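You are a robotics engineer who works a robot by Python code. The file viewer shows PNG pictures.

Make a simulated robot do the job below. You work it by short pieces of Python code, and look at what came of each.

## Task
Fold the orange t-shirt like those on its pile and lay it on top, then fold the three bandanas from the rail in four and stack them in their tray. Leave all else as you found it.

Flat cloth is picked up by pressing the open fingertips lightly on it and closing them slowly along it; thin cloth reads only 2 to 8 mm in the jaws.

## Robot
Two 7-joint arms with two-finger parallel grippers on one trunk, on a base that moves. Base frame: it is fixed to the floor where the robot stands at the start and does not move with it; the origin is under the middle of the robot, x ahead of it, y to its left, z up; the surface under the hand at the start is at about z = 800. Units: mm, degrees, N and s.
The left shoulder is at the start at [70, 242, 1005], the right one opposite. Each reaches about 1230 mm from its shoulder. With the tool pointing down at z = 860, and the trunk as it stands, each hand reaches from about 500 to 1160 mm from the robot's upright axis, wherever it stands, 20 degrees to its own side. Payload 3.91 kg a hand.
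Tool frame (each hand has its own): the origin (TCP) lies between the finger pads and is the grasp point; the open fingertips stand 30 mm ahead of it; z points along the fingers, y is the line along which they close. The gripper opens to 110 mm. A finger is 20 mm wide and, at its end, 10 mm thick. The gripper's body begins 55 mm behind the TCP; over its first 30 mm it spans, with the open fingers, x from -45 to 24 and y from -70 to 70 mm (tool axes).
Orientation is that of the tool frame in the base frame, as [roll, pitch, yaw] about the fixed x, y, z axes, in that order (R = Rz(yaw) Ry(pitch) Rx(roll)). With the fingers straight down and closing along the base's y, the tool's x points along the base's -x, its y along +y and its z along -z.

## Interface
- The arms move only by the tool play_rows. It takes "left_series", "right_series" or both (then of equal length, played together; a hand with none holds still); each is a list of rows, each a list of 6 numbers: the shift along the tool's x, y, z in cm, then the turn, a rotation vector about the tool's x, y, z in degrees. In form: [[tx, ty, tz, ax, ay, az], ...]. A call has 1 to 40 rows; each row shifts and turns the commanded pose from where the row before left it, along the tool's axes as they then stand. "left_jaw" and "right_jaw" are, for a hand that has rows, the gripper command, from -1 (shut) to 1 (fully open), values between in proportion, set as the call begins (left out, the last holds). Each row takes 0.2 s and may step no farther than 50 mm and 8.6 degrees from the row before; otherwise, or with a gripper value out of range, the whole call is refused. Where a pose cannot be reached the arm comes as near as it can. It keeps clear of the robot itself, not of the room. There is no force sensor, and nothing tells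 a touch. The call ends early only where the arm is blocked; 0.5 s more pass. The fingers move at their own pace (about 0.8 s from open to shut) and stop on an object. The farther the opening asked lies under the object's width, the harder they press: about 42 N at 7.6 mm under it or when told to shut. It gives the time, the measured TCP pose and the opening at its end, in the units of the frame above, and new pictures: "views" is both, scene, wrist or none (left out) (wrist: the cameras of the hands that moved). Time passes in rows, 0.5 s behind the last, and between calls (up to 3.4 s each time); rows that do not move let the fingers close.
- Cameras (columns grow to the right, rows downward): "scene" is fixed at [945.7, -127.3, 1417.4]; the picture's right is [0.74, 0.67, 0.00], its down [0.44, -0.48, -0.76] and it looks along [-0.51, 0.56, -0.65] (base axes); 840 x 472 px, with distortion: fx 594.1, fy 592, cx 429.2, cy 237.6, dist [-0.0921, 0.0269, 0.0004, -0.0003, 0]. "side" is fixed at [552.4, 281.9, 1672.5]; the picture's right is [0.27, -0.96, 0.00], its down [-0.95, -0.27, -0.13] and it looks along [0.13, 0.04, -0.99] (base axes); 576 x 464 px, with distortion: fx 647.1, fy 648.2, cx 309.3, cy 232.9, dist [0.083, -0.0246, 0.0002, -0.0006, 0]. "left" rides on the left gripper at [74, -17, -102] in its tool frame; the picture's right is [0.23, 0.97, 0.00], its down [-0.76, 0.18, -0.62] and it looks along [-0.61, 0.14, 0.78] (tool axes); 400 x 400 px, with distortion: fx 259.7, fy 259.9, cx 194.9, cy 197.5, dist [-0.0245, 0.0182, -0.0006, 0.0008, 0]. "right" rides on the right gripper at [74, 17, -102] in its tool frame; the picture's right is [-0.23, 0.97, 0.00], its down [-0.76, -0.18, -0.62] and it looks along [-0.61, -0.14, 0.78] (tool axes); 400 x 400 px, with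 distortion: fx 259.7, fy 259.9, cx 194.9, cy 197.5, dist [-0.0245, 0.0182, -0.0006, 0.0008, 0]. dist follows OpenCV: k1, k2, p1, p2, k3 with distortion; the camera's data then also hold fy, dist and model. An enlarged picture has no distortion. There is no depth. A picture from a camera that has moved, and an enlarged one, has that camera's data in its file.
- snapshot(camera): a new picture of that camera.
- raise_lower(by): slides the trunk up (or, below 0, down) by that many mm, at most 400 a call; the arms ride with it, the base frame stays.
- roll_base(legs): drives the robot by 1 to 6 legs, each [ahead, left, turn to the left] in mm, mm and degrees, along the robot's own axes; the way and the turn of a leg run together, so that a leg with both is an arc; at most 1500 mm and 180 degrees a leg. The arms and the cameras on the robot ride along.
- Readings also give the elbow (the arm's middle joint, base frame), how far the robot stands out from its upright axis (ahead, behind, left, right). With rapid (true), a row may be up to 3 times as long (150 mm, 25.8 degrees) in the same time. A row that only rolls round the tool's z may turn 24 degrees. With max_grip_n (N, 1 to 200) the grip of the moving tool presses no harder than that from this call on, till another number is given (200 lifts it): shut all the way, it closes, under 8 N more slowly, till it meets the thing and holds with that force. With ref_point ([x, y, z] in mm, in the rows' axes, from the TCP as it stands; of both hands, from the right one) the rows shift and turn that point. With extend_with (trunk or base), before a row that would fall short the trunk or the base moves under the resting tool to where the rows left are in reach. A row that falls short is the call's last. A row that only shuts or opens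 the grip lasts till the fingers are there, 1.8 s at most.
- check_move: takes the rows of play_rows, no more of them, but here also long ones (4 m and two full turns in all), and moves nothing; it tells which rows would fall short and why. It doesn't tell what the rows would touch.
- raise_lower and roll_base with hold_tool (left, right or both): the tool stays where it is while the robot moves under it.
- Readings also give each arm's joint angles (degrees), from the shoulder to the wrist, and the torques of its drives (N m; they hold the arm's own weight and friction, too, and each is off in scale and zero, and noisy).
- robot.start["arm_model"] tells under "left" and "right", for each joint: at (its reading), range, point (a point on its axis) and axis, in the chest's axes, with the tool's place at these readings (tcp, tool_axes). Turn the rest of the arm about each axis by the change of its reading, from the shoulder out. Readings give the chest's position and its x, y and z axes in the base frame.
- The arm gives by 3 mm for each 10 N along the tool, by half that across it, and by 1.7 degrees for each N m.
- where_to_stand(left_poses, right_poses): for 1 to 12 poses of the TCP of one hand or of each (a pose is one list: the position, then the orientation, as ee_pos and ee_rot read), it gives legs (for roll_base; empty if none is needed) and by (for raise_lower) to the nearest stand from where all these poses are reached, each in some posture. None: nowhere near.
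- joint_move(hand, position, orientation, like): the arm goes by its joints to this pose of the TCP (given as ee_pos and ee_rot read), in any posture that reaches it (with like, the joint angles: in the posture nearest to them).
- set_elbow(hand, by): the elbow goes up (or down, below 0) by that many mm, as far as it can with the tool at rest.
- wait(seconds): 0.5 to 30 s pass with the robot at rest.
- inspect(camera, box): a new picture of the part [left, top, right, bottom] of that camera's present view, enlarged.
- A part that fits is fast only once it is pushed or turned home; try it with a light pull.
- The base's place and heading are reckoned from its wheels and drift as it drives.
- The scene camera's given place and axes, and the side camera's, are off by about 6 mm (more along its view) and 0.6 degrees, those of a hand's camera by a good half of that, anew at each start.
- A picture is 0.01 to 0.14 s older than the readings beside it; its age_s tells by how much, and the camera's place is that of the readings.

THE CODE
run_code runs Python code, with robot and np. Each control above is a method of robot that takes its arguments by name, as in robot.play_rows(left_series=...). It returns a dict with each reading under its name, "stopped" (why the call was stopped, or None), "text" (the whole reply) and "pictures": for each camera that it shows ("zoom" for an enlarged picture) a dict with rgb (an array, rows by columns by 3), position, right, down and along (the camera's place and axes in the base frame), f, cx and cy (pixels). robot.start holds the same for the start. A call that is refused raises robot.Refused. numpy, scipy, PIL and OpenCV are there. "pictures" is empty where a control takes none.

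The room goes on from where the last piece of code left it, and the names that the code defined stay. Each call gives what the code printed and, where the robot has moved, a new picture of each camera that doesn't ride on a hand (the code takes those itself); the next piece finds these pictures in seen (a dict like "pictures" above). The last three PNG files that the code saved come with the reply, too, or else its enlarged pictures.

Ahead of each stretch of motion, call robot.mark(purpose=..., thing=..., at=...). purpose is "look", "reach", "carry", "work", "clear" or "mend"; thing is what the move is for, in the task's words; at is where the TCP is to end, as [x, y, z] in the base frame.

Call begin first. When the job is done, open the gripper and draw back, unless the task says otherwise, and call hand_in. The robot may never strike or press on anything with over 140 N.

Request:
begin()

```text
The code runs in /workdir/runs/start0.
t: 0.0
left_ee_pos: [594.9, 625.6, 954.2]
left_ee_rot: [-180.0, -0.1, -180.0]
left_gripper_width: 110.0
left_joint angles: [34.8, 79.9, -11.6, 110.2, 89.7, -114.7, 24.1]
left_joint torques: [15.13, 23.29, 20.96, 2.19, -0.05, -0.28, -0.59]
left_elbow: [158.0, 774.0, 942.0]
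right_ee_pos: [540.5, 52.6, 958.6]
right_ee_rot: [-180.0, -0.1, 179.9]
right_gripper_width: 110.0
right_joint angles: [88.8, 23.7, -70.6, 122.6, 99.0, -106.3, 100.1]
right_joint torques: [40.5, 0.87, 20.13, -1.94, 0.35, 0.01, -0.23]
right_elbow: [579.0, -428.0, 1006.0]
trunk travel left (down, up): [-450.0, 490.0]
robot x, y, heading: [0.7, 1.1, -0.1]
stands out: [660.0, 270.0, 860.0, 510.0]
chest position: [7.9, 4.0, 1004.3]
chest axes: [[1.0, 0.0, -0.0078], [0.0, 1.0, -0.004], [0.0078, 0.004, 1.0]]
at 0 s; pictures: scene, side
```

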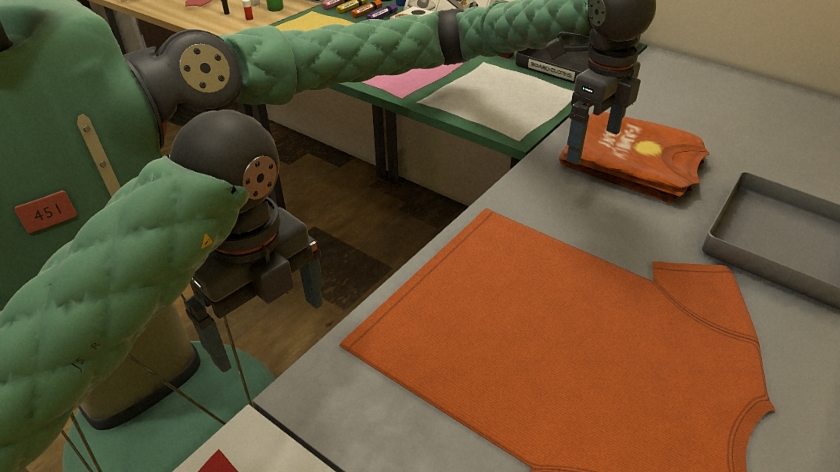

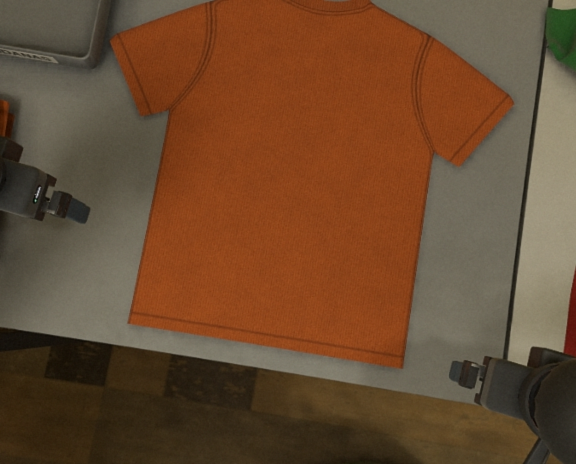

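```python
import numpy as np, cv2, pickle
from PIL import Image
print(robot.start.keys())
print(robot.start['arm_model'])
for k,v in robot.start['pictures'].items():
    print(k,{a:b for a,b in v.items() if a!='rgb'})
L=robot.snapshot(camera='left'); R=robot.snapshot(camera='right')
print(L['text'])
print({a:b for a,b in L['pictures']['left'].items() if a!='rgb'})
print({a:b for a,b in R['pictures']['right'].items() if a!='rgb'})
Image.fromarray(np.hstack([L['pictures']['left']['rgb'],R['pictures']['right']['rgb']])).resize((1600,800),Image.LANCZOS).save('hands.png')
z=robot.inspect(camera='scene',box=[540,90,730,220])
Image.fromarray(z['pictures']['zoom']['rgb']).save('z1.png')
print({a:b for a,b in z['pictures']['zoom'].items() if a!='rgb'}, z['pictures']['zoom']['rgb'].shape)
```

```text
dict_keys(['stopped', 'text', 't', 'left_ee_pos', 'left_ee_rot', 'left_gripper_width', 'left_joint angles', 'left_joint torques', 'left_elbow', 'right_ee_pos', 'right_ee_rot', 'right_gripper_width', 'right_joint angles', 'right_joint torques', 'right_elbow', 'trunk travel left (down, up)', 'robot x, y, heading', 'stands out', 'chest position', 'chest axes', 'pictures', 'arm_model'])
{'left': {'at': [34.8, 79.86, -11.63, 110.18, 89.73, -114.72, 24.13], 'range': [[-66.0, 170.0], [-23.0, 147.0], [-147.0, 147.0], [2.0, 144.0], [-164.0, 164.0], [-115.0, 115.0], [-172.0, 172.0]], 'point': [[62.1, 151.9, 1.8], [62.1, 238.5, 2.2], [78.6, 398.3, -20.5], [151.0, 769.8, -58.5], [297.7, 743.8, 10.0], [577.2, 616.6, 154.8], [577.9, 617.0, 99.8]], 'axis': [[0.0, -1.0, -0.004], [0.8166, -0.0023, 0.5772], [-0.1016, -0.985, 0.1398], [0.3919, -0.1688, -0.9044], [-0.8232, 0.3746, -0.4266], [-0.4089, -0.9125, -0.012], [-0.0135, -0.0071, 0.9999]], 'slides': [False, False, False, False, False, False, False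], 'tcp': [579.7, 618.0, -35.2], 'tool_axes': [[-0.9999, 0.0003, -0.0135], [0.0002, 1.0, 0.0071], [0.0135, 0.0071, -0.9999]]}, 'right': {'at': [88.75, 23.71, -70.58, 122.64, 99.04, -106.33, 100.07], 'range': [[-66.0, 170.0], [-23.0, 147.0], [-147.0, 147.0], [2.0, 144.0], [-164.0, 164.0], [-115.0, 115.0], [-172.0, 172.0]], 'point': [[62.1, -159.9, 0.6], [62.1, -246.5, 0.2], [210.6, -311.7, -2.1], [571.5, -431.9, 4.8], [580.5, -276.6, 56.6], [522.6, 43.5, 153.8], [523.4, 43.9, 98.8]], 'axis': [[0.0, -1.0, -0.004], [-0.0139, 0.004, -0.9999], [0.9155, -0.402, -0.0143], [-0.1205, -0.3081, 0.9437], [-0.1706, 0.9429, 0.2861], [0.9847, 0.1733, 0.0159], [0.0148, 0.0078, -0.9999]], 'slides': [False, False, False, False, False, False, False], 'tcp': [525.4, 45.0, -36.2], 'tool_axes': [[-0.9999, 0.0016, -0.0147], [0.0015, 1.0, 0.0078], [0.0148, 0.0078, -0.9999]]}}
scene {'position': array([ 945.7, -127.3, 1417.4]), 'right': array([0.7406, 0.672 , 0.    ]), 'down': array([ 0.4388, -0.4836, -0.7574]), 'along': array([-0.509 ,  0.5609, -0.653 ]), 'f': 594.1, 'cx': 429.2, 'cy': 237.6, 'fy': 592.0, 'dist': array([-0.0921,  0.0269,  0.0004, -0.0003,  0.    ]), 'model': 'radial', 'age_s': 0.052}
right {'position': array([ 466.4,   70.6, 1060.9]), 'right': array([ 0.2307,  0.973 , -0.0021]), 'down': array([ 0.7612, -0.1792,  0.6232]), 'along': array([ 0.606 , -0.1454, -0.782 ]), 'f': 259.7, 'cx': 194.9, 'cy': 197.5, 'fy': 259.9, 'dist': array([-0.0245,  0.0182, -0.0006,  0.0008,  0.    ]), 'model': 'radial', 'age_s': 0.046}
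left {'position': array([ 520.8,  609.1, 1056.1]), 'right': array([-0.2251,  0.9743, -0.0024]), 'down': array([0.7631, 0.1779, 0.6213]), 'along': array([ 0.6059,  0.1381, -0.7835]), 'f': 259.7, 'cx': 194.9, 'cy': 197.5, 'fy': 259.9, 'dist': array([-0.0245,  0.0182, -0.0006,  0.0008,  0.    ]), 'model': 'radial', 'age_s': 0.054}
side {'position': array([ 552.4,  281.9, 1672.5]), 'right': array([ 0.2714, -0.9625,  0.    ]), 'down': array([-0.9537, -0.269 , -0.1345]), 'along': array([ 0.1295,  0.0365, -0.9909]), 'f': 647.1, 'cx': 309.3, 'cy': 232.9, 'fy': 648.2, 'dist': array([ 0.083 , -0.0246,  0.0002, -0.0006,  0.    ]), 'model': 'radial', 'age_s': 0.053}
taken
{'position': array([ 520.8,  609.1, 1056.1]), 'right': array([-0.2251,  0.9743, -0.0024]), 'down': array([0.7631, 0.1779, 0.6213]), 'along': array([ 0.6059,  0.1381, -0.7835]), 'f': 259.7, 'cx': 194.9, 'cy': 197.5, 'fy': 259.9, 'dist': array([-0.0245,  0.0182, -0.0006,  0.0008,  0.    ]), 'model': 'radial', 'age_s': 0.054}
{'position': array([ 466.4,   70.6, 1060.9]), 'right': array([ 0.2307,  0.973 , -0.0021]), 'down': array([ 0.7612, -0.1792,  0.6232]), 'along': array([ 0.606 , -0.1454, -0.782 ]), 'f': 259.7, 'cx': 194.9, 'cy': 197.5, 'fy': 259.9, 'dist': array([-0.0245,  0.0182, -0.0006,  0.0008,  0.    ]), 'model': 'radial', 'age_s': 0.046}
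{'position': array([ 945.7, -127.3, 1417.4]), 'right': array([0.7406, 0.672 , 0.    ]), 'down': array([ 0.4388, -0.4836, -0.7574]), 'along': array([-0.509 ,  0.5609, -0.653 ]), 'f': 2090.8, 'cx': -320.8, 'cy': 536.8, 'age_s': 0.052} (475, 840, 3)
at 0 s; pictures: hands.png, z1.png
```

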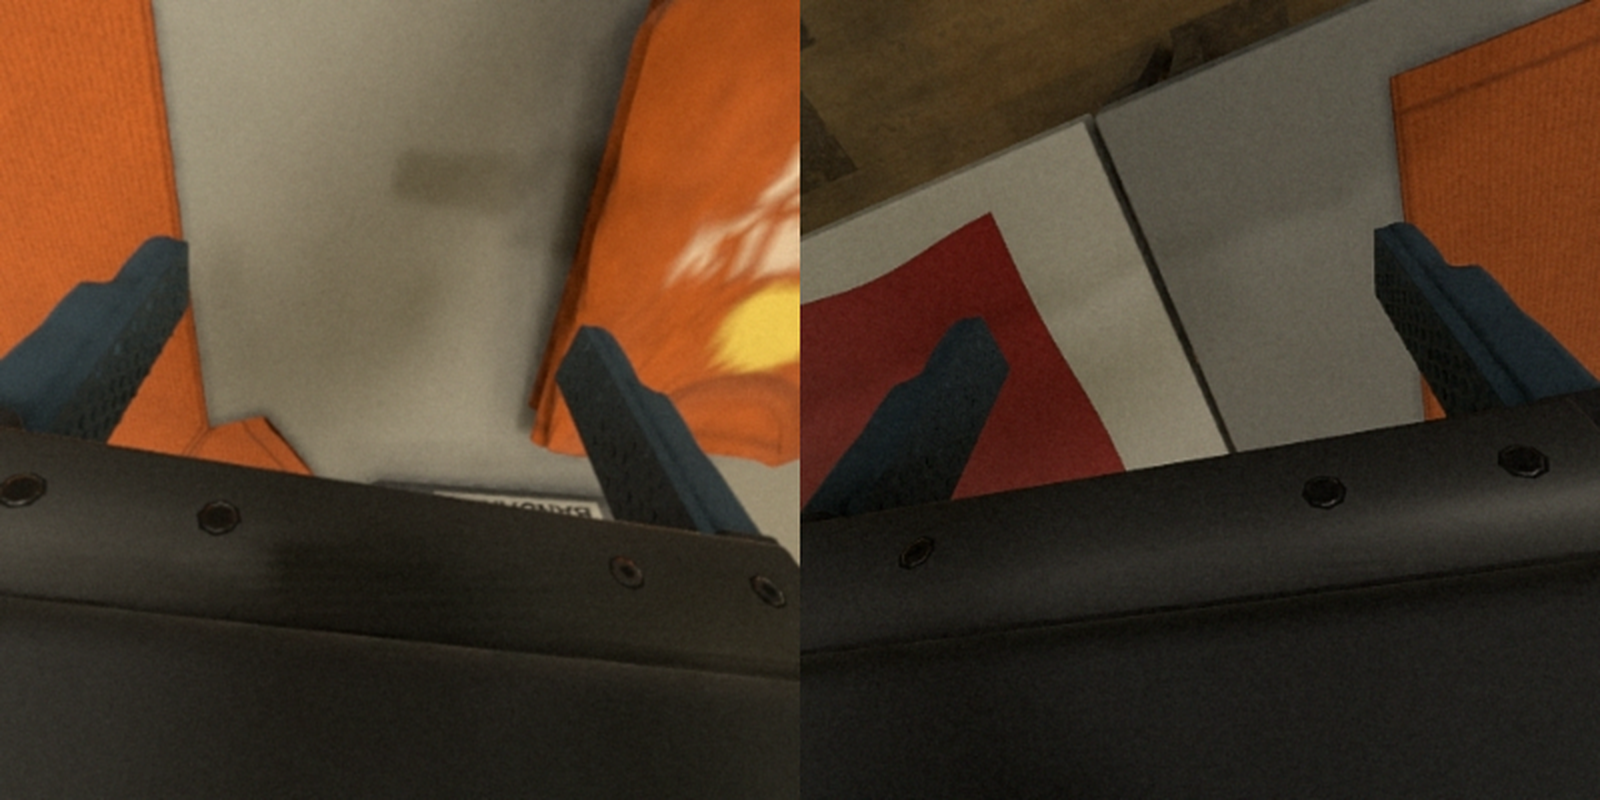

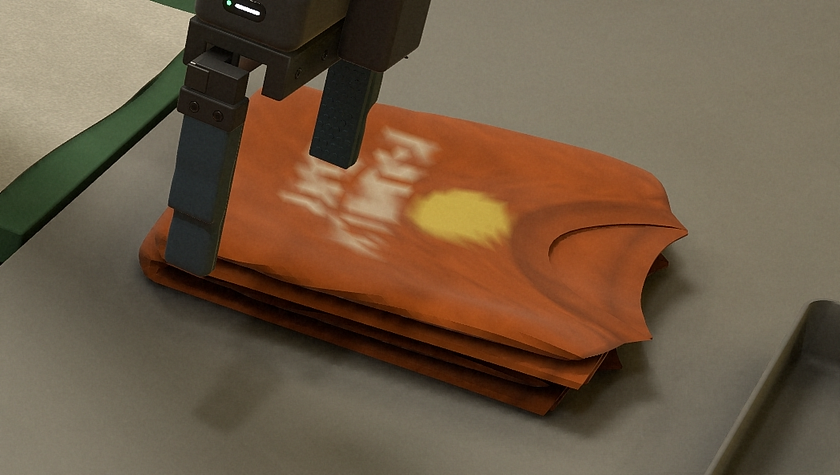

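```python
import inspect as _i
from scipy.spatial.transform import Rotation as Rot
def ray(c,u,v):
    fy=c.get('fy',c['f'])
    K=np.array([[c['f'],0,c['cx']],[0,fy,c['cy']],[0,0,1.]])
    d=c.get('dist',None)
    if d is not None:
        p=cv2.undistortPointsIter(np.array([[[u,v]]],float),K,np.array(d,float),None,None,(3,50,1e-9))[0,0]
    else: p=[(u-c['cx'])/c['f'],(v-c['cy'])/fy]
    r=np.array(c['along'])+p[0]*np.array(c['right'])+p[1]*np.array(c['down'])
    return np.array(c['position'],float), r/np.linalg.norm(r)
def bp(c,u,v,z=800):
    o,r=ray(c,u,v); return o+r*(z-o[2])/r[2]
def proj(c,P):
    P=np.atleast_2d(np.array(P,float))-np.array(c['position'])
    X=P@np.array(c['right']);Y=P@np.array(c['down']);Z=P@np.array(c['along'])
    x=X/Z;y=Y/Z
    d=c.get('dist',None)
    if d is not None:
        k1,k2,p1,p2,k3=d; r2=x*x+y*y; g=1+k1*r2+k2*r2*r2+k3*r2**3
        x,y=x*g+2*p1*x*y+p2*(r2+2*x*x), y*g+p1*(r2+2*y*y)+2*p2*x*y
        bad=(Z<=1)|(r2>1.6)
    else: bad=Z<=1
    o=np.stack([c['f']*x+c['cx'],c.get('fy',c['f'])*y+c['cy']],1); o[bad]=-1e4
    return o
def tri(*obs):
    A=np.zeros((3,3));b=np.zeros(3);rs=[]
    for c,u,v in obs:
        o,r=ray(c,u,v);M=np.eye(3)-np.outer(r,r);A+=M;b+=M@o;rs.append((o,M))
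    p=np.linalg.solve(A,b)
    return p,[round(float(np.linalg.norm(M@(p-o))),1) for o,M in rs]
def ortho(c,x0,x1,y0,y1,z=800,s=1.0,grid=50):
    # top view: up=+x, left=+y
    xs=np.arange(x1,x0,-1/s); ys=np.arange(y1,y0,-1/s)
    XX,YY=np.meshgrid(xs,ys,indexing='ij')
    uv=proj(c,np.stack([XX.ravel(),YY.ravel(),np.full(XX.size,z)],1)).reshape(XX.shape+(2,)).astype(np.float32)
    im=cv2.remap(np.ascontiguousarray(c['rgb']),uv[...,0],uv[...,1],cv2.INTER_CUBIC)
    if grid:
        ov=im.copy()
        for x in range(int(np.ceil(x0/grid))*grid,int(x1)+1,grid):
            r=int(round((x1-x)*s)); cv2.line(ov,(0,r),(im.shape[1],r),(0,255,255),1)
        for y in range(int(np.ceil(y0/grid))*grid,int(y1)+1,grid):
            q=int(round((y1-y)*s)); cv2.line(ov,(q,0),(q,im.shape[0]),(0,255,255),1)
        im=cv2.addWeighted(im,0.78,ov,0.22,0)
        for x in range(int(np.ceil(x0/grid))*grid,int(x1)+1,grid):
            cv2.putText(im,str(x),(2,int((x1-x)*s)-2),0,0.4,(255,255,255),1)
        for y in range(int(np.ceil(y0/grid))*grid,int(y1)+1,grid):
            cv2.putText(im,str(y),(int((y1-y)*s)+2,12),0,0.4,(255,255,255),1)
    return im
def save(im,n): Image.fromarray(im).save(n)
def snap(cam): return robot.snapshot(camera=cam)['pictures'][cam]
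def zoom(cam,box): return robot.inspect(camera=cam,box=box)['pictures']['zoom']
P0=robot.start['pictures']
sc,sd=P0['scene'],P0['side']
np.set_printoptions(precision=1,suppress=True)
for n,a,b in [('hemL',(487,209),(129,323)),('hemR',(340,345),(403,368)),('pitL',(653,279),(169,112)),('slvL1',(654,262),(142,115)),('slvL2',(728,266),(110,39))]:
    print(n,tri((sc,)+a,(sd,)+b),bp(sc,*a),bp(sd,*b))
save(ortho(sd,350,1050,-150,800,s=1.3),'o_side.png')
save(ortho(sc,350,1150,-50,1150,s=1.1),'o_scene.png')
save(np.hstack([ortho(P0['left'],400,950,400,1000,s=1.3),ortho(P0['right'],400,950,-300,300,s=1.3)]),'o_h.png')
```

```text
hemL (array([489.7, 512.1, 807.7]), [4.3, 4.3]) [486.8 523.5 800. ] [485.9 511.3 800. ]
hemR (array([530.9, 152.3, 815.6]), [4.4, 4.4]) [523.7 162.5 800. ] [527.4 146.6 800. ]
pitL (array([776. , 546. , 808.2]), [2.2, 2.2]) [775.2 557.1 800. ] [776.2 547.1 800. ]
slvL1 (array([761.1, 579.2, 810.1]), [2.0, 2.0]) [759.3 592.8 800. ] [761.8 581.4 800. ]
slvL2 (array([851.5, 653.3, 807.1]), [0.4, 0.4]) [850.7 662.8 800. ] [853.6 656.1 800. ]
at 0 s; pictures: o_side.png, o_scene.png, o_h.png
```

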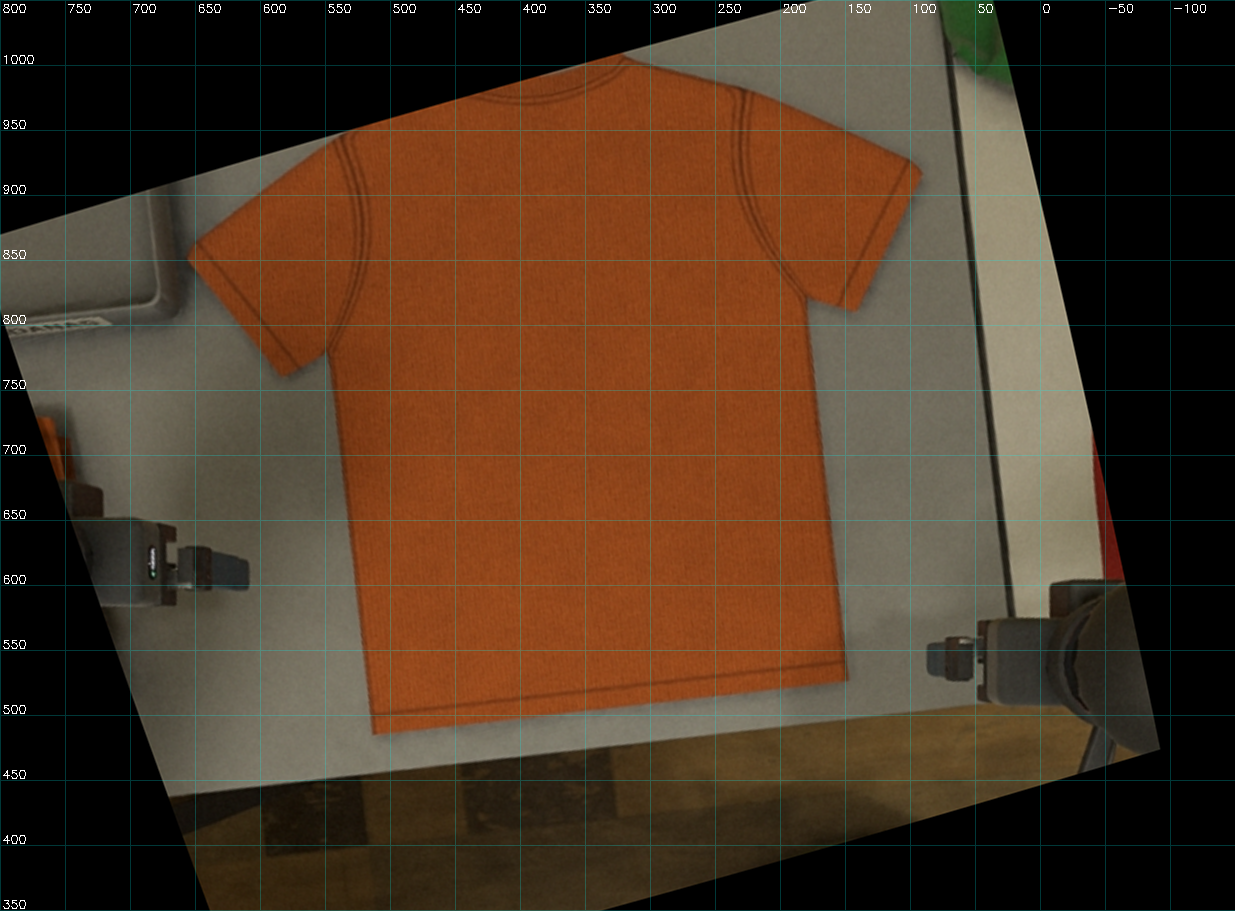

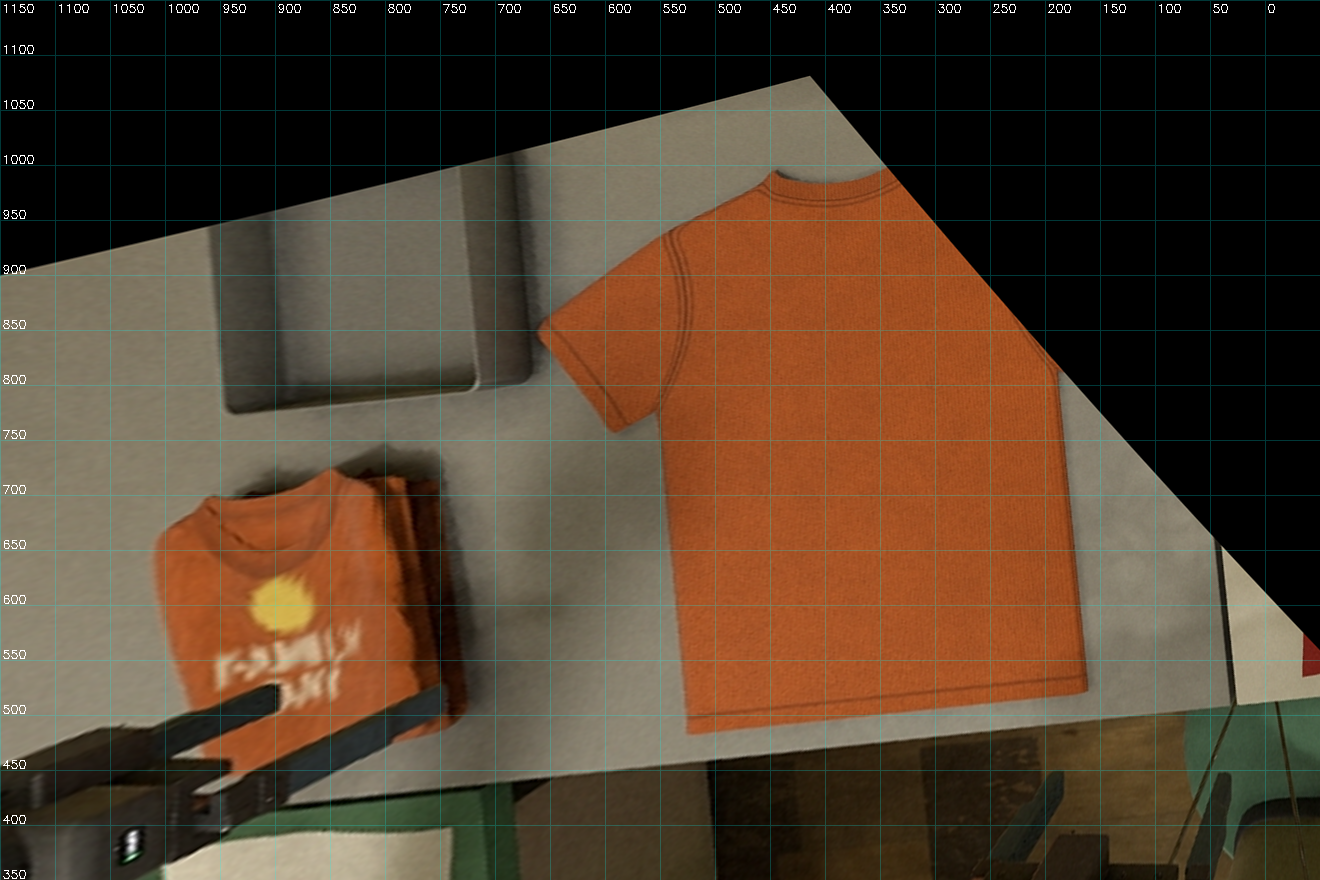

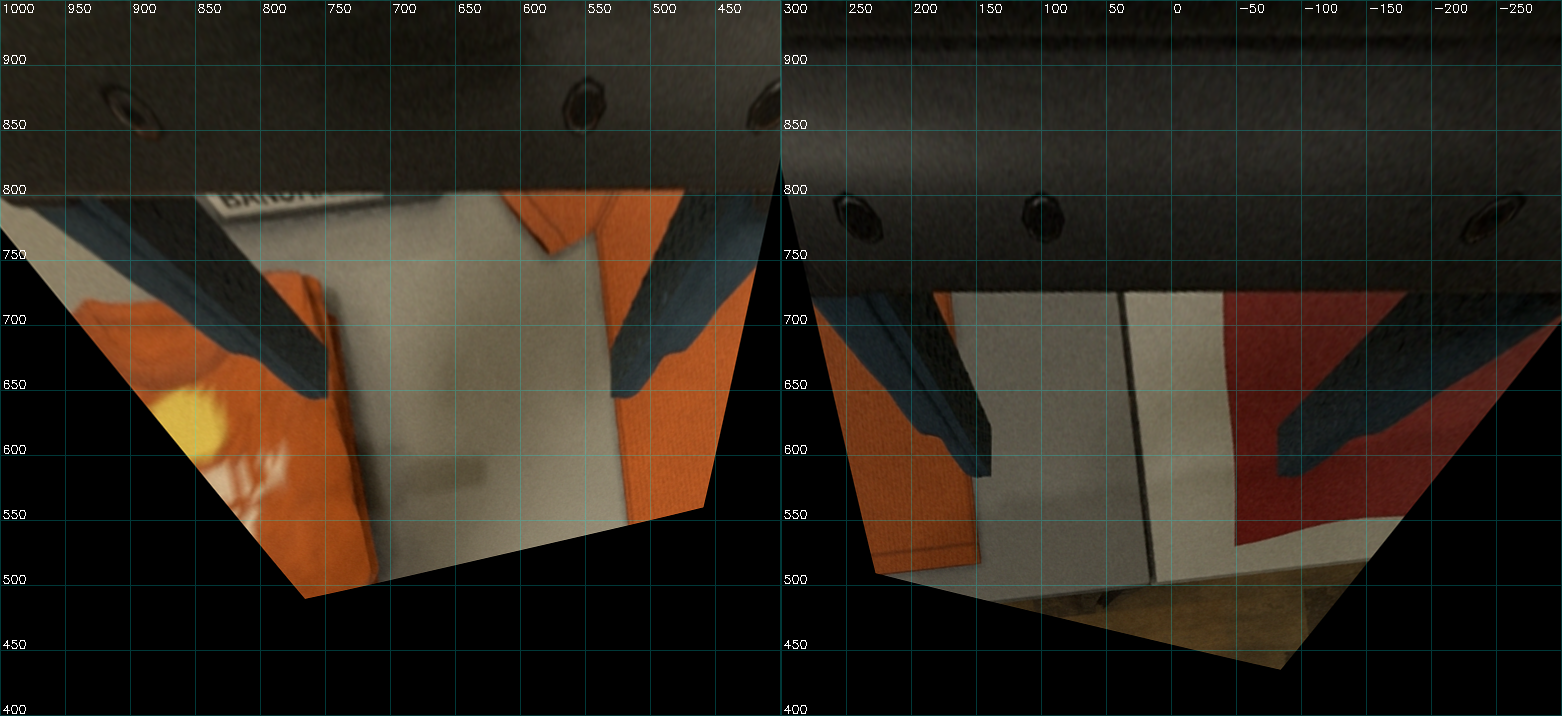

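```python
a=zoom('scene',[0,0,420,236]);b=zoom('scene',[420,0,840,236]);c=zoom('scene',[0,236,420,472]);d=zoom('scene',[420,236,840,472])
print(a['rgb'].shape)
save(np.vstack([np.hstack([a['rgb'],b['rgb']]),np.hstack([c['rgb'],d['rgb']])]),'big.png')
e=zoom('side',[432,0,576,116]);f=zoom('side',[0,0,200,160])
print(e['rgb'].shape,f['rgb'].shape)
save(e['rgb'],'e.png');save(f['rgb'],'f.png')
```

```text
(475, 840, 3)
(461, 576, 3) (461, 576, 3)
at 0 s; pictures: big.png, e.png, f.png
```

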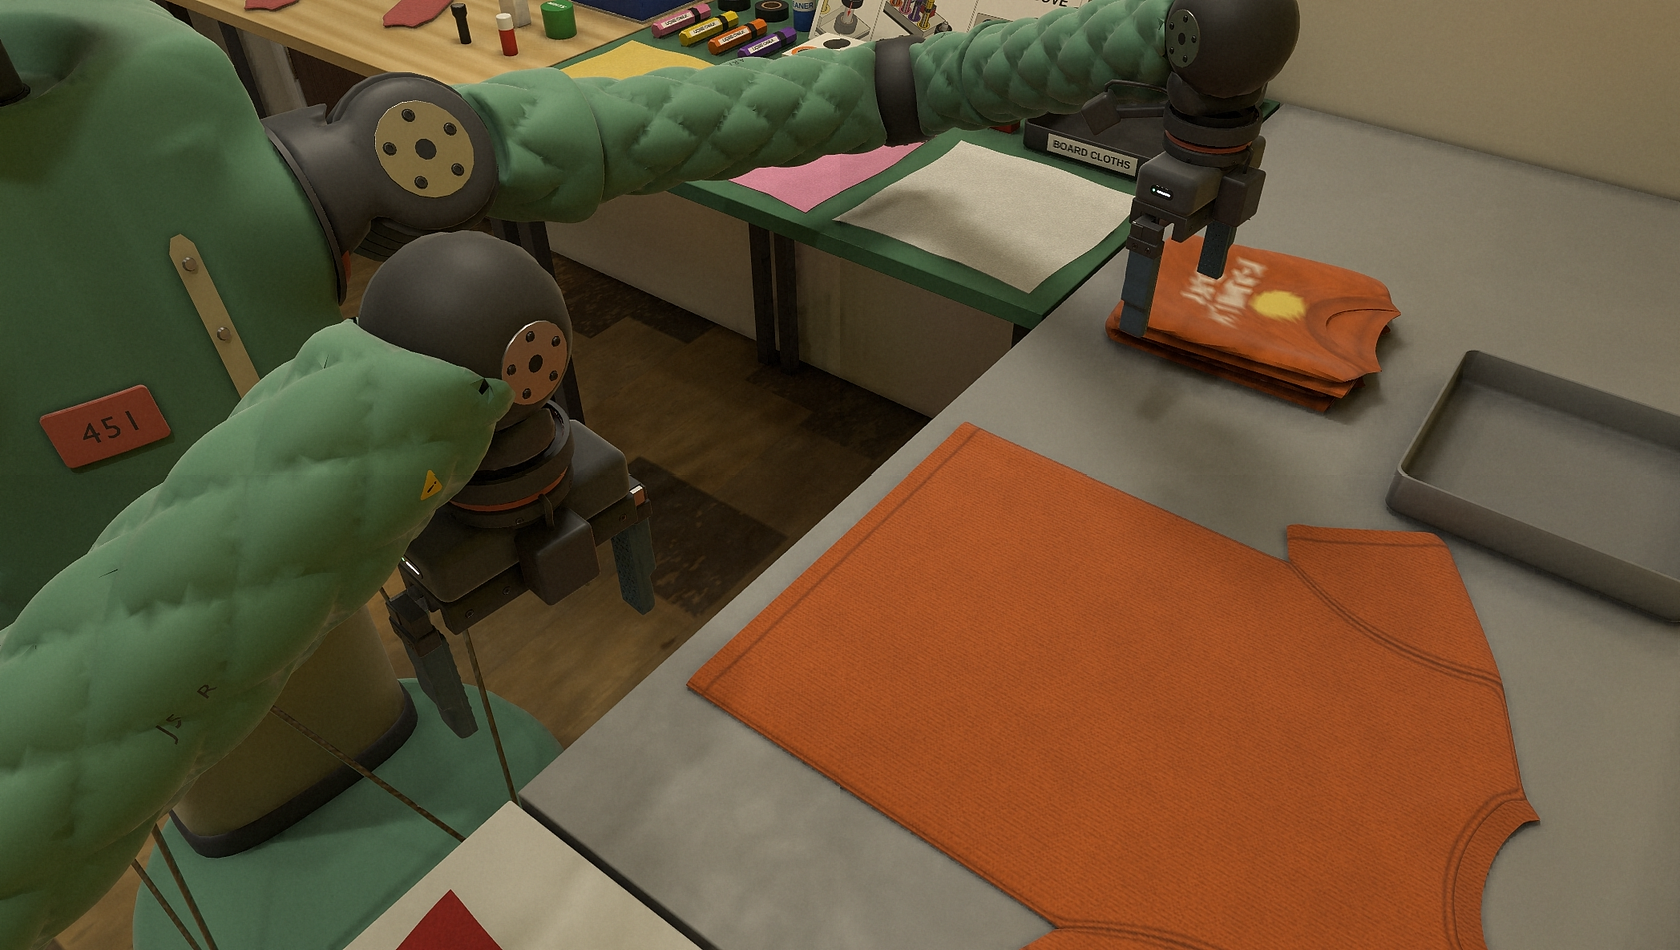

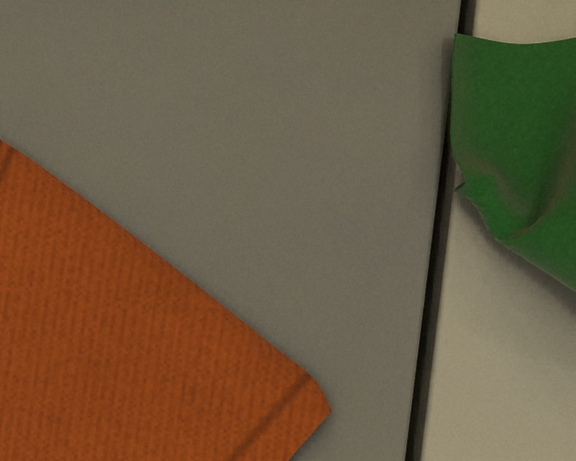

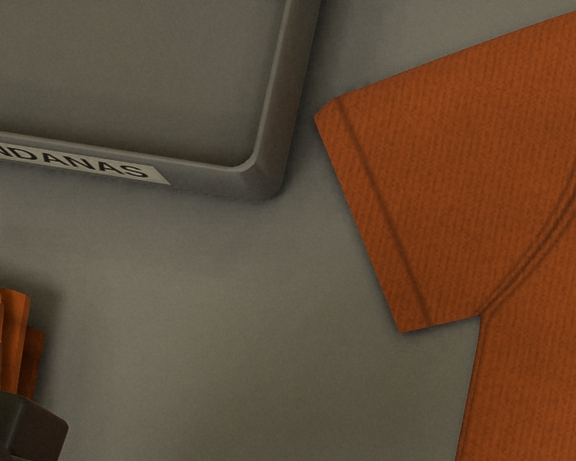

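```python
def Rm(rpy): return Rot.from_euler('xyz',rpy,degrees=True).as_matrix()
ST=robot.start
def tips(st,h):
    p=np.array(st[h+'_ee_pos']);R=Rm(st[h+'_ee_rot']);w=st[h+'_gripper_width']/2
    out=[]
    for s in (1,-1):
        out.append(np.array([p+R@np.array([x,s*y,30]) for x,y in [(10,w),(-10,w),(-10,w+10),(10,w+10)]]))
    return out
def draw(c,polys,k=1):
    im=np.ascontiguousarray(c['rgb']).copy()
    for P in polys:
        uv=proj(c,P)
        cv2.polylines(im,[np.round(uv*16).astype(np.int32)],True,(0,255,255),1,cv2.LINE_AA,4)
    return im
T=tips(ST,'left')+tips(ST,'right')
Z={}
Z['sdL']=zoom('side',[20,165,116,245]);Z['sdR']=zoom('side',[420,335,516,415])
Z['scL']=zoom('scene',[530,100,670,180]);Z['scR']=zoom('scene',[180,285,350,380])
save(np.hstack([draw(Z['sdL'],T),draw(Z['sdR'],T)]),'a.png')
save(np.vstack([draw(Z['scL'],T),draw(Z['scR'],T)]),'b.png')
Z['l']=zoom('left',[0,0,400,400]);Z['r']=zoom('right',[0,0,400,400])
print(Z['l']['rgb'].shape)
save(cv2.resize(np.hstack([draw(Z['l'],T),draw(Z['r'],T)]),None,fx=2,fy=2,interpolation=cv2.INTER_CUBIC),'c.png')
```

```text
(400, 400, 3)
at 0 s; pictures: a.png, b.png, c.png
```

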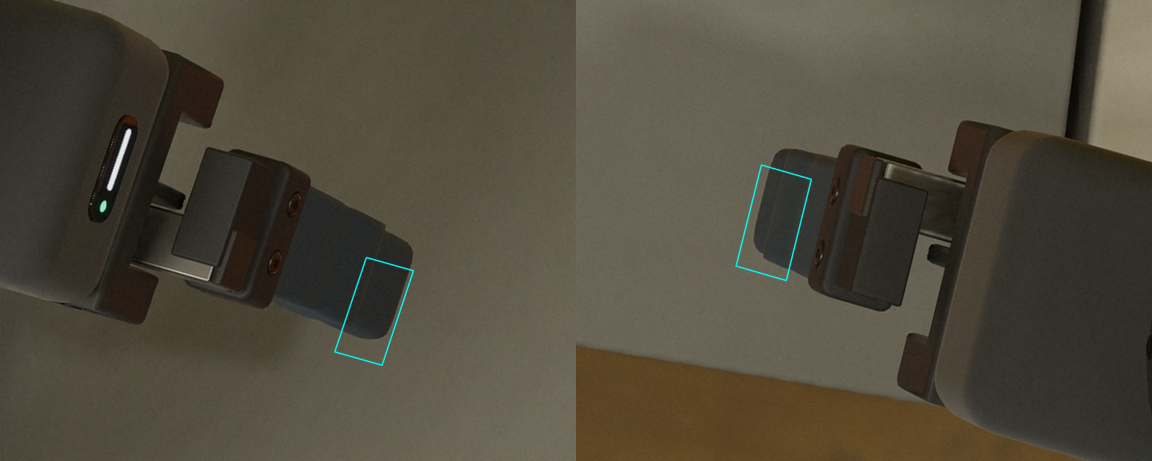

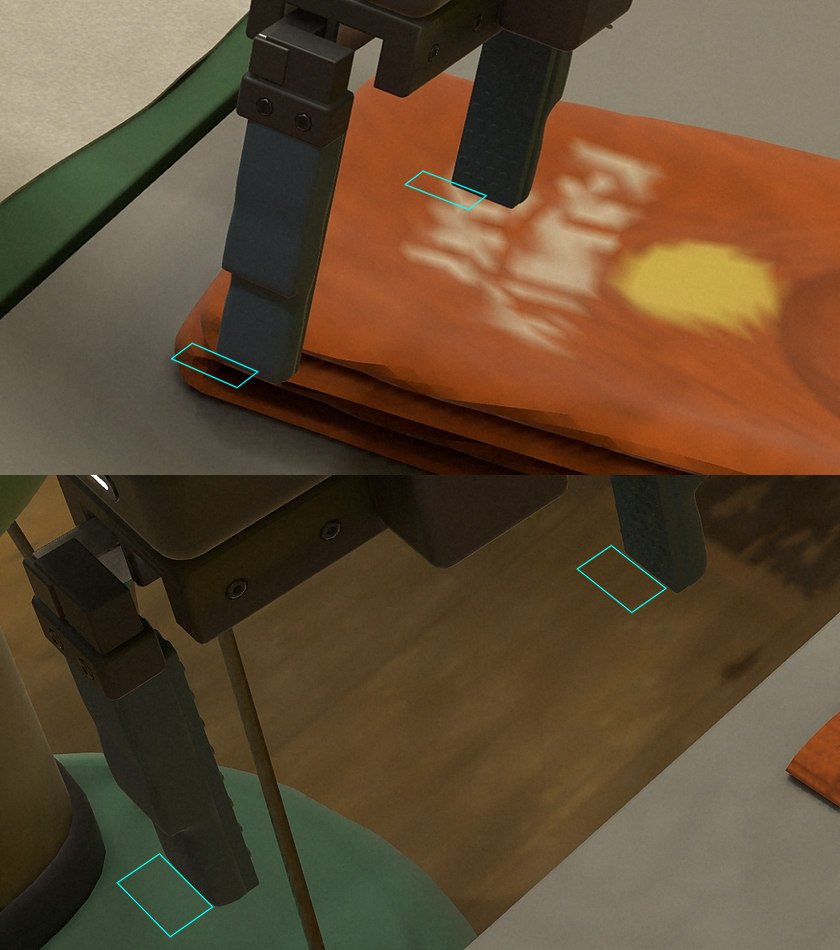

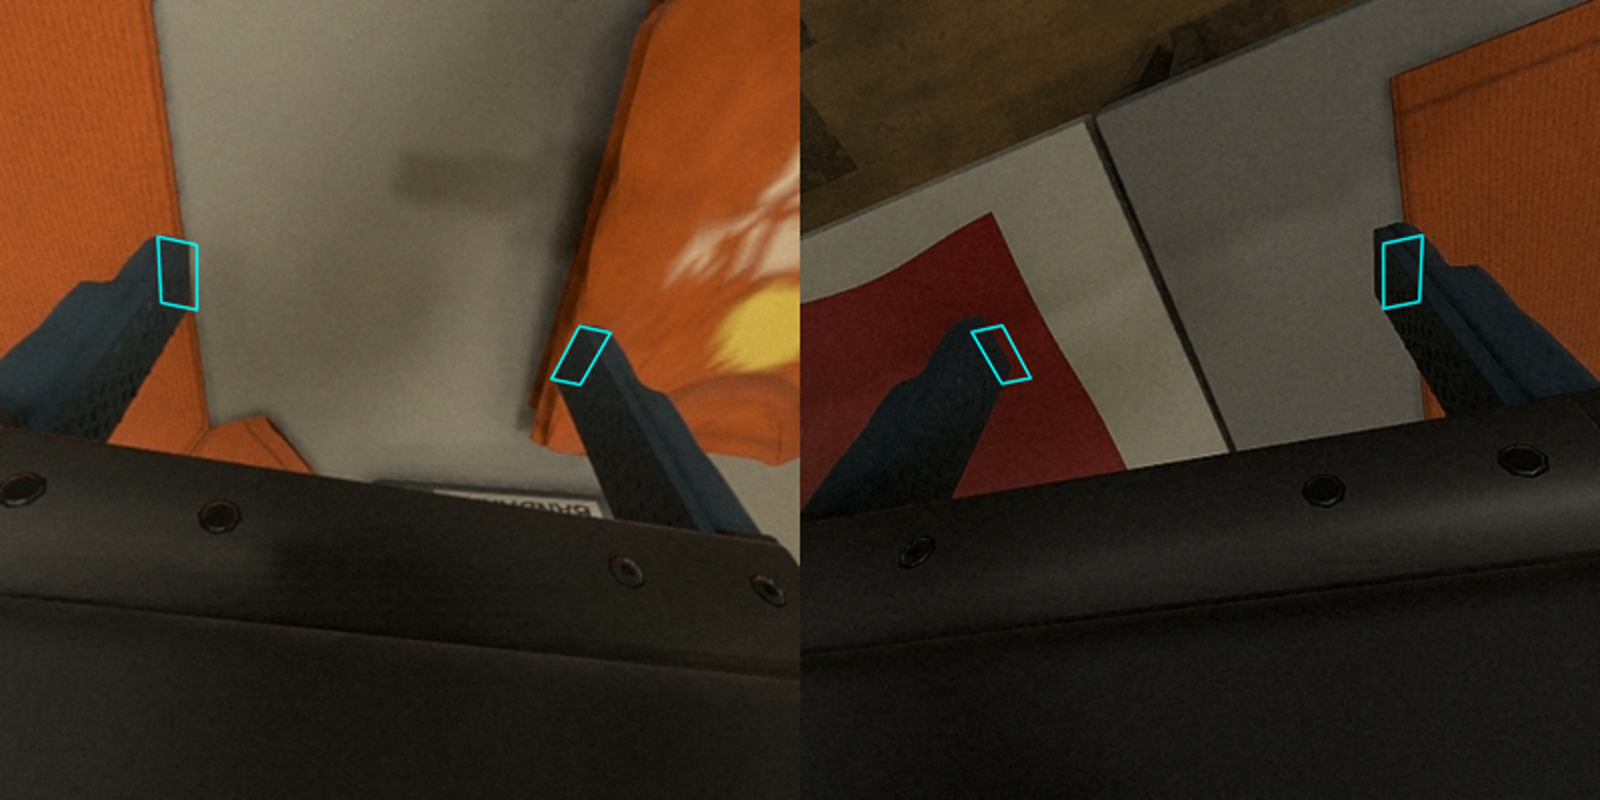

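```python
def zat(cam,u,v,w,h):
    W,H={'scene':(840,472),'side':(576,464),'left':(400,400),'right':(400,400)}[cam]
    l=int(np.clip(u-w/2,0,W-w));t=int(np.clip(v-h/2,0,H-h))
    return zoom(cam,[l,t,l+w,t+h])
def cropc(c,P,n=150):
    uv=proj(c,P)[0]; u0=int(uv[0]-n); v0=int(uv[1]-n)
    M=np.float32([[1,0,-u0],[0,1,-v0]])
    d=dict(c); d['rgb']=cv2.warpAffine(np.ascontiguousarray(c['rgb']),M,(2*n,2*n)); d['cx']=c['cx']-u0; d['cy']=c['cy']-v0
    return d
pts={'hemL':[484,512,804],'hemR':[522,149,804],'pitL':[772,544,804],'slv1':[757,579,804],'tab':[503,20,800]}
C={}
rows=[]
for cam,(w,h) in [('scene',(140,79)),('side',(96,77)),('hand',(70,70))]:
    row=[]
    for n,P in pts.items():
        cm=cam if cam!='hand' else ('right' if n in('hemR','tab') else 'left')
        uv=proj(P0[cm],P)[0]
        if cam=='hand' and n=='hemL': row.append(np.zeros((300,300,3),np.uint8));continue
        z=zat(cm,uv[0],uv[1],w,h); d=cropc(z,P); C[cm,n]=d; row.append(d['rgb'])
    rows.append(np.hstack(row))
im=np.vstack(rows); im=np.clip(im*1.4,0,255).astype(np.uint8)
save(im,'a.png')
```

```text
at 0 s; pictures: a.png
```

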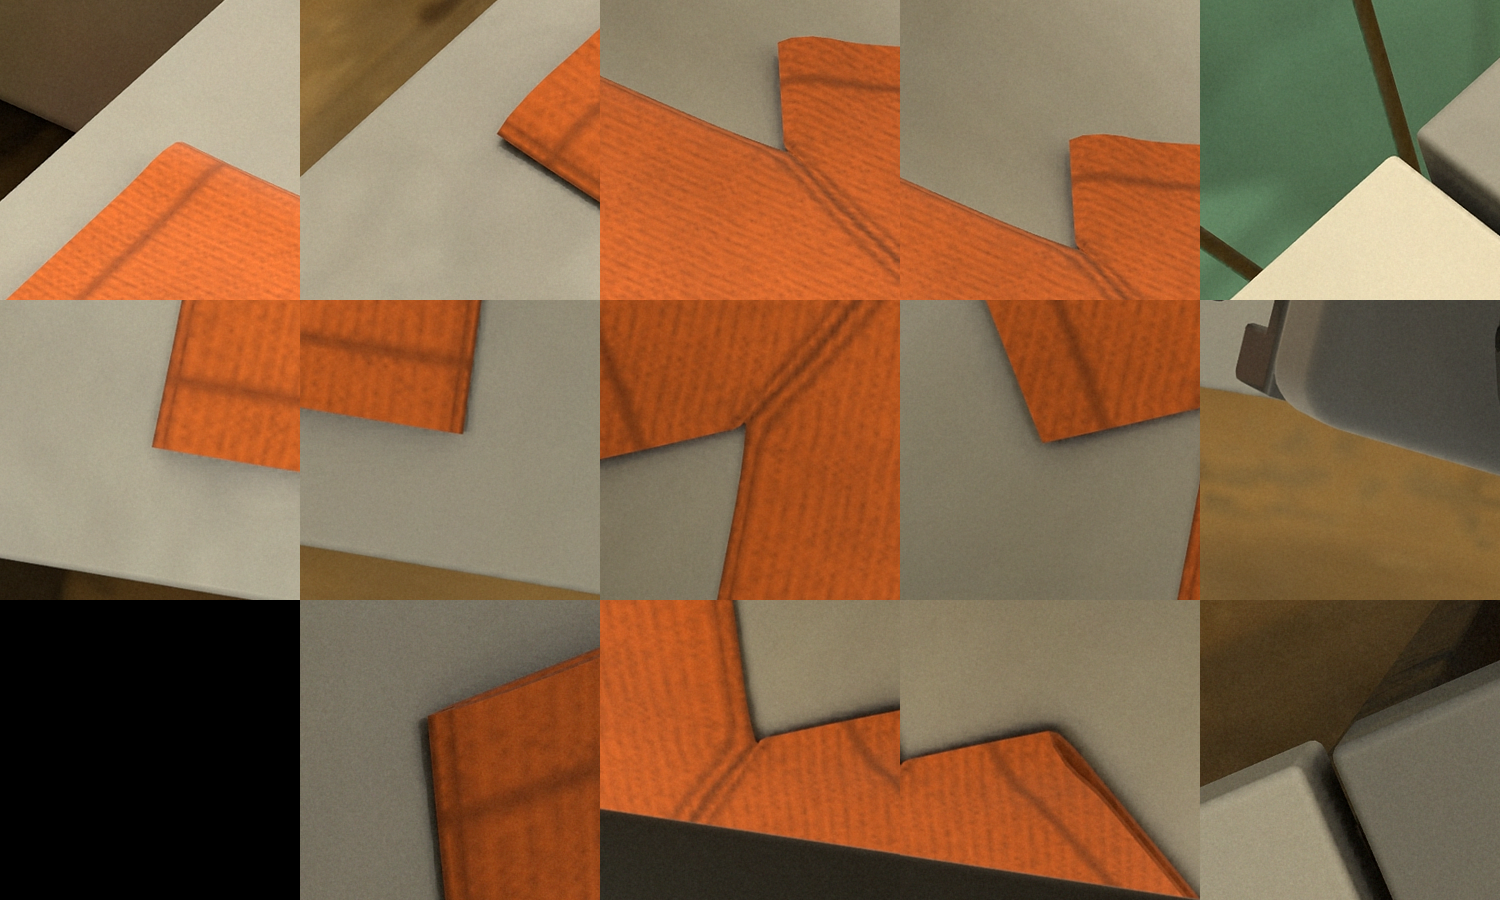

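```python
from scipy.optimize import least_squares
CAMS=['scene','side','left','right']
def corr(c,d):
    A=np.stack([c['right'],c['down'],c['along']],1)
    A2=A@Rot.from_rotvec(np.radians(d[3:])).as_matrix()
    o=dict(c);o['position']=np.array(c['position'])+A@d[:3];o['right'],o['down'],o['along']=A2.T
    return o
def tp(st,h,v): return np.array(st[h+'_ee_pos'])+Rm(st[h+'_ee_rot'])@np.array(v,float)
known=[('side',Z['sdL'],tp(ST,'left',[0,-65,29]),(399,295),1.0),('side',Z['sdR'],tp(ST,'right',[0,65,29]),(188,200),1.0),
('scene',Z['scL'],tp(ST,'left',[0,-65,29.5]),(250,370),.7),('scene',Z['scL'],tp(ST,'left',[0,55,29.5]),(483.5,196),.7),
('scene',Z['scR'],tp(ST,'right',[-9,-64,29.5]),(222,433),1),('scene',Z['scR'],tp(ST,'right',[0,55,29.5]),(651.5,99.5),.7),
('left',Z['l'],tp(ST,'left',[0,-55,29.5]),(188/4-.4,273.5/4-.4),.7),('left',Z['l'],tp(ST,'left',[0,55,29.5]),(569/4-.4,351.5/4-.4),.7),
('right',Z['r'],tp(ST,'right',[0,-55,29.5]),(195.5/4-.4,342/4-.4),.7),('right',Z['r'],tp(ST,'right',[0,55,29.5]),(574/4-.4,262.5/4-.4),.7)]
ob={('scene','hemL'):(177,141),('scene','hemR'):(197,133),('scene','pitL'):(186,150),('scene','slv1'):(169,140),('scene','tab'):(194,157),
('side','hemL'):(152,147),('side','hemR'):(163,134),('side','pitL'):(146,124),('side','slv1'):(143,143),
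('right','hemR'):(127,117),('left','pitL'):(158,142),('left','slv1'):(156,130),('right','tab'):(100,166)}
names=list(pts)
def res(x):
    D={c:x[6*i:6*i+6] for i,c in enumerate(CAMS)};Pn={n:x[24+3*i:27+3*i] for i,n in enumerate(names)}
    r=[]
    for cm,c,P,uv,s in known:
        cc=corr(c,D[cm]);dist=np.linalg.norm(P-cc['position'])
        r+=list((proj(cc,P)[0]-uv)*dist/c['f']/s)
    for (cm,n),uv in ob.items():
        cc=corr(C[cm,n],D[cm]);dist=np.linalg.norm(Pn[n]-cc['position'])
        r+=list((proj(cc,Pn[n])[0]-uv)*dist/cc['f']/0.8)
    for cm in CAMS:
        k=1 if cm in('scene','side') else .5
        r+=list(D[cm]/(k*np.array([4,4,7,.4,.4,.4])))
    zs=[Pn[n][2] for n in names[:4]]
    r+=[(z-np.mean(zs))/1 for z in zs]+[(np.mean(zs)-803)/5]
    return np.array(r)
x0=np.r_[np.zeros(24),np.ravel([pts[n] for n in names])]
s=least_squares(res,x0)
CAL={c:s.x[6*i:6*i+6] for i,c in enumerate(CAMS)}
np.set_printoptions(precision=2)
print(CAL);print(dict(zip(names,s.x[24:].reshape(-1,3))));print(s.fun)
np.set_printoptions(precision=1)
def snap(cam): return corr(robot.snapshot(camera=cam)['pictures'][cam],CAL[cam])
def zoom(cam,box): return corr(robot.inspect(camera=cam,box=[int(b) for b in box])['pictures']['zoom'],CAL[cam])
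zp=zoom('scene',[545,105,715,205]); zl=zoom('left',[230,0,400,250])
save(zp['rgb'],'a.png');save(cv2.resize(zl['rgb'],None,fx=2,fy=2,interpolation=cv2.INTER_CUBIC),'b.png')
save(np.hstack([ortho(zp,420,780,680,1000,z=838,s=2.2),ortho(zl,420,780,680,1000,z=838,s=2.2)]),'c.png')
```

```text
{'scene': array([-48.8 , -34.45,  16.03,  -3.09,   3.29,  -4.03]), 'side': array([14.72, 40.92,  1.94,  3.64, -1.61, -1.71]), 'left': array([52.2 , 46.67,  5.54,  2.86, -3.14,  1.78]), 'right': array([55.1 , 33.69, 12.93,  0.17, -2.8 , -4.05])}
{'hemL': array([492.09, 519.28, 801.02]), 'hemR': array([548.1 , 162.15, 810.66]), 'pitL': array([784.1 , 573.7 , 807.16]), 'slv1': array([764.24, 608.8 , 807.26]), 'tab': array([542.61,  28.61, 809.38])}
[ 10.15   4.31   1.92  16.12  -7.24   3.87  -8.89   5.92 -12.74  -0.99
 -13.27  -4.38 -30.18   9.22  59.97  21.5  -21.63  21.74  56.87   1.67
  -1.34  -7.21  11.83  -4.26   8.68   1.45   8.95   1.15  13.04   0.97
   3.51  -3.31  -1.47  -8.21  -5.22  -0.71  -5.92  -2.38 -14.47  -9.32
  -6.6   -9.76  -7.98 -12.09 -11.16  -3.66 -12.2   -8.61   2.29  -7.73
   8.23 -10.08   3.68  10.23   0.28   9.1   -4.04  -4.27  26.1   23.34
   1.58  14.32 -15.71   8.89  27.55  16.85   3.69   0.85 -14.02 -20.26
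  -5.5    4.14   0.64   0.73   0.71]
at 0 s; pictures: a.png, b.png, c.png
```

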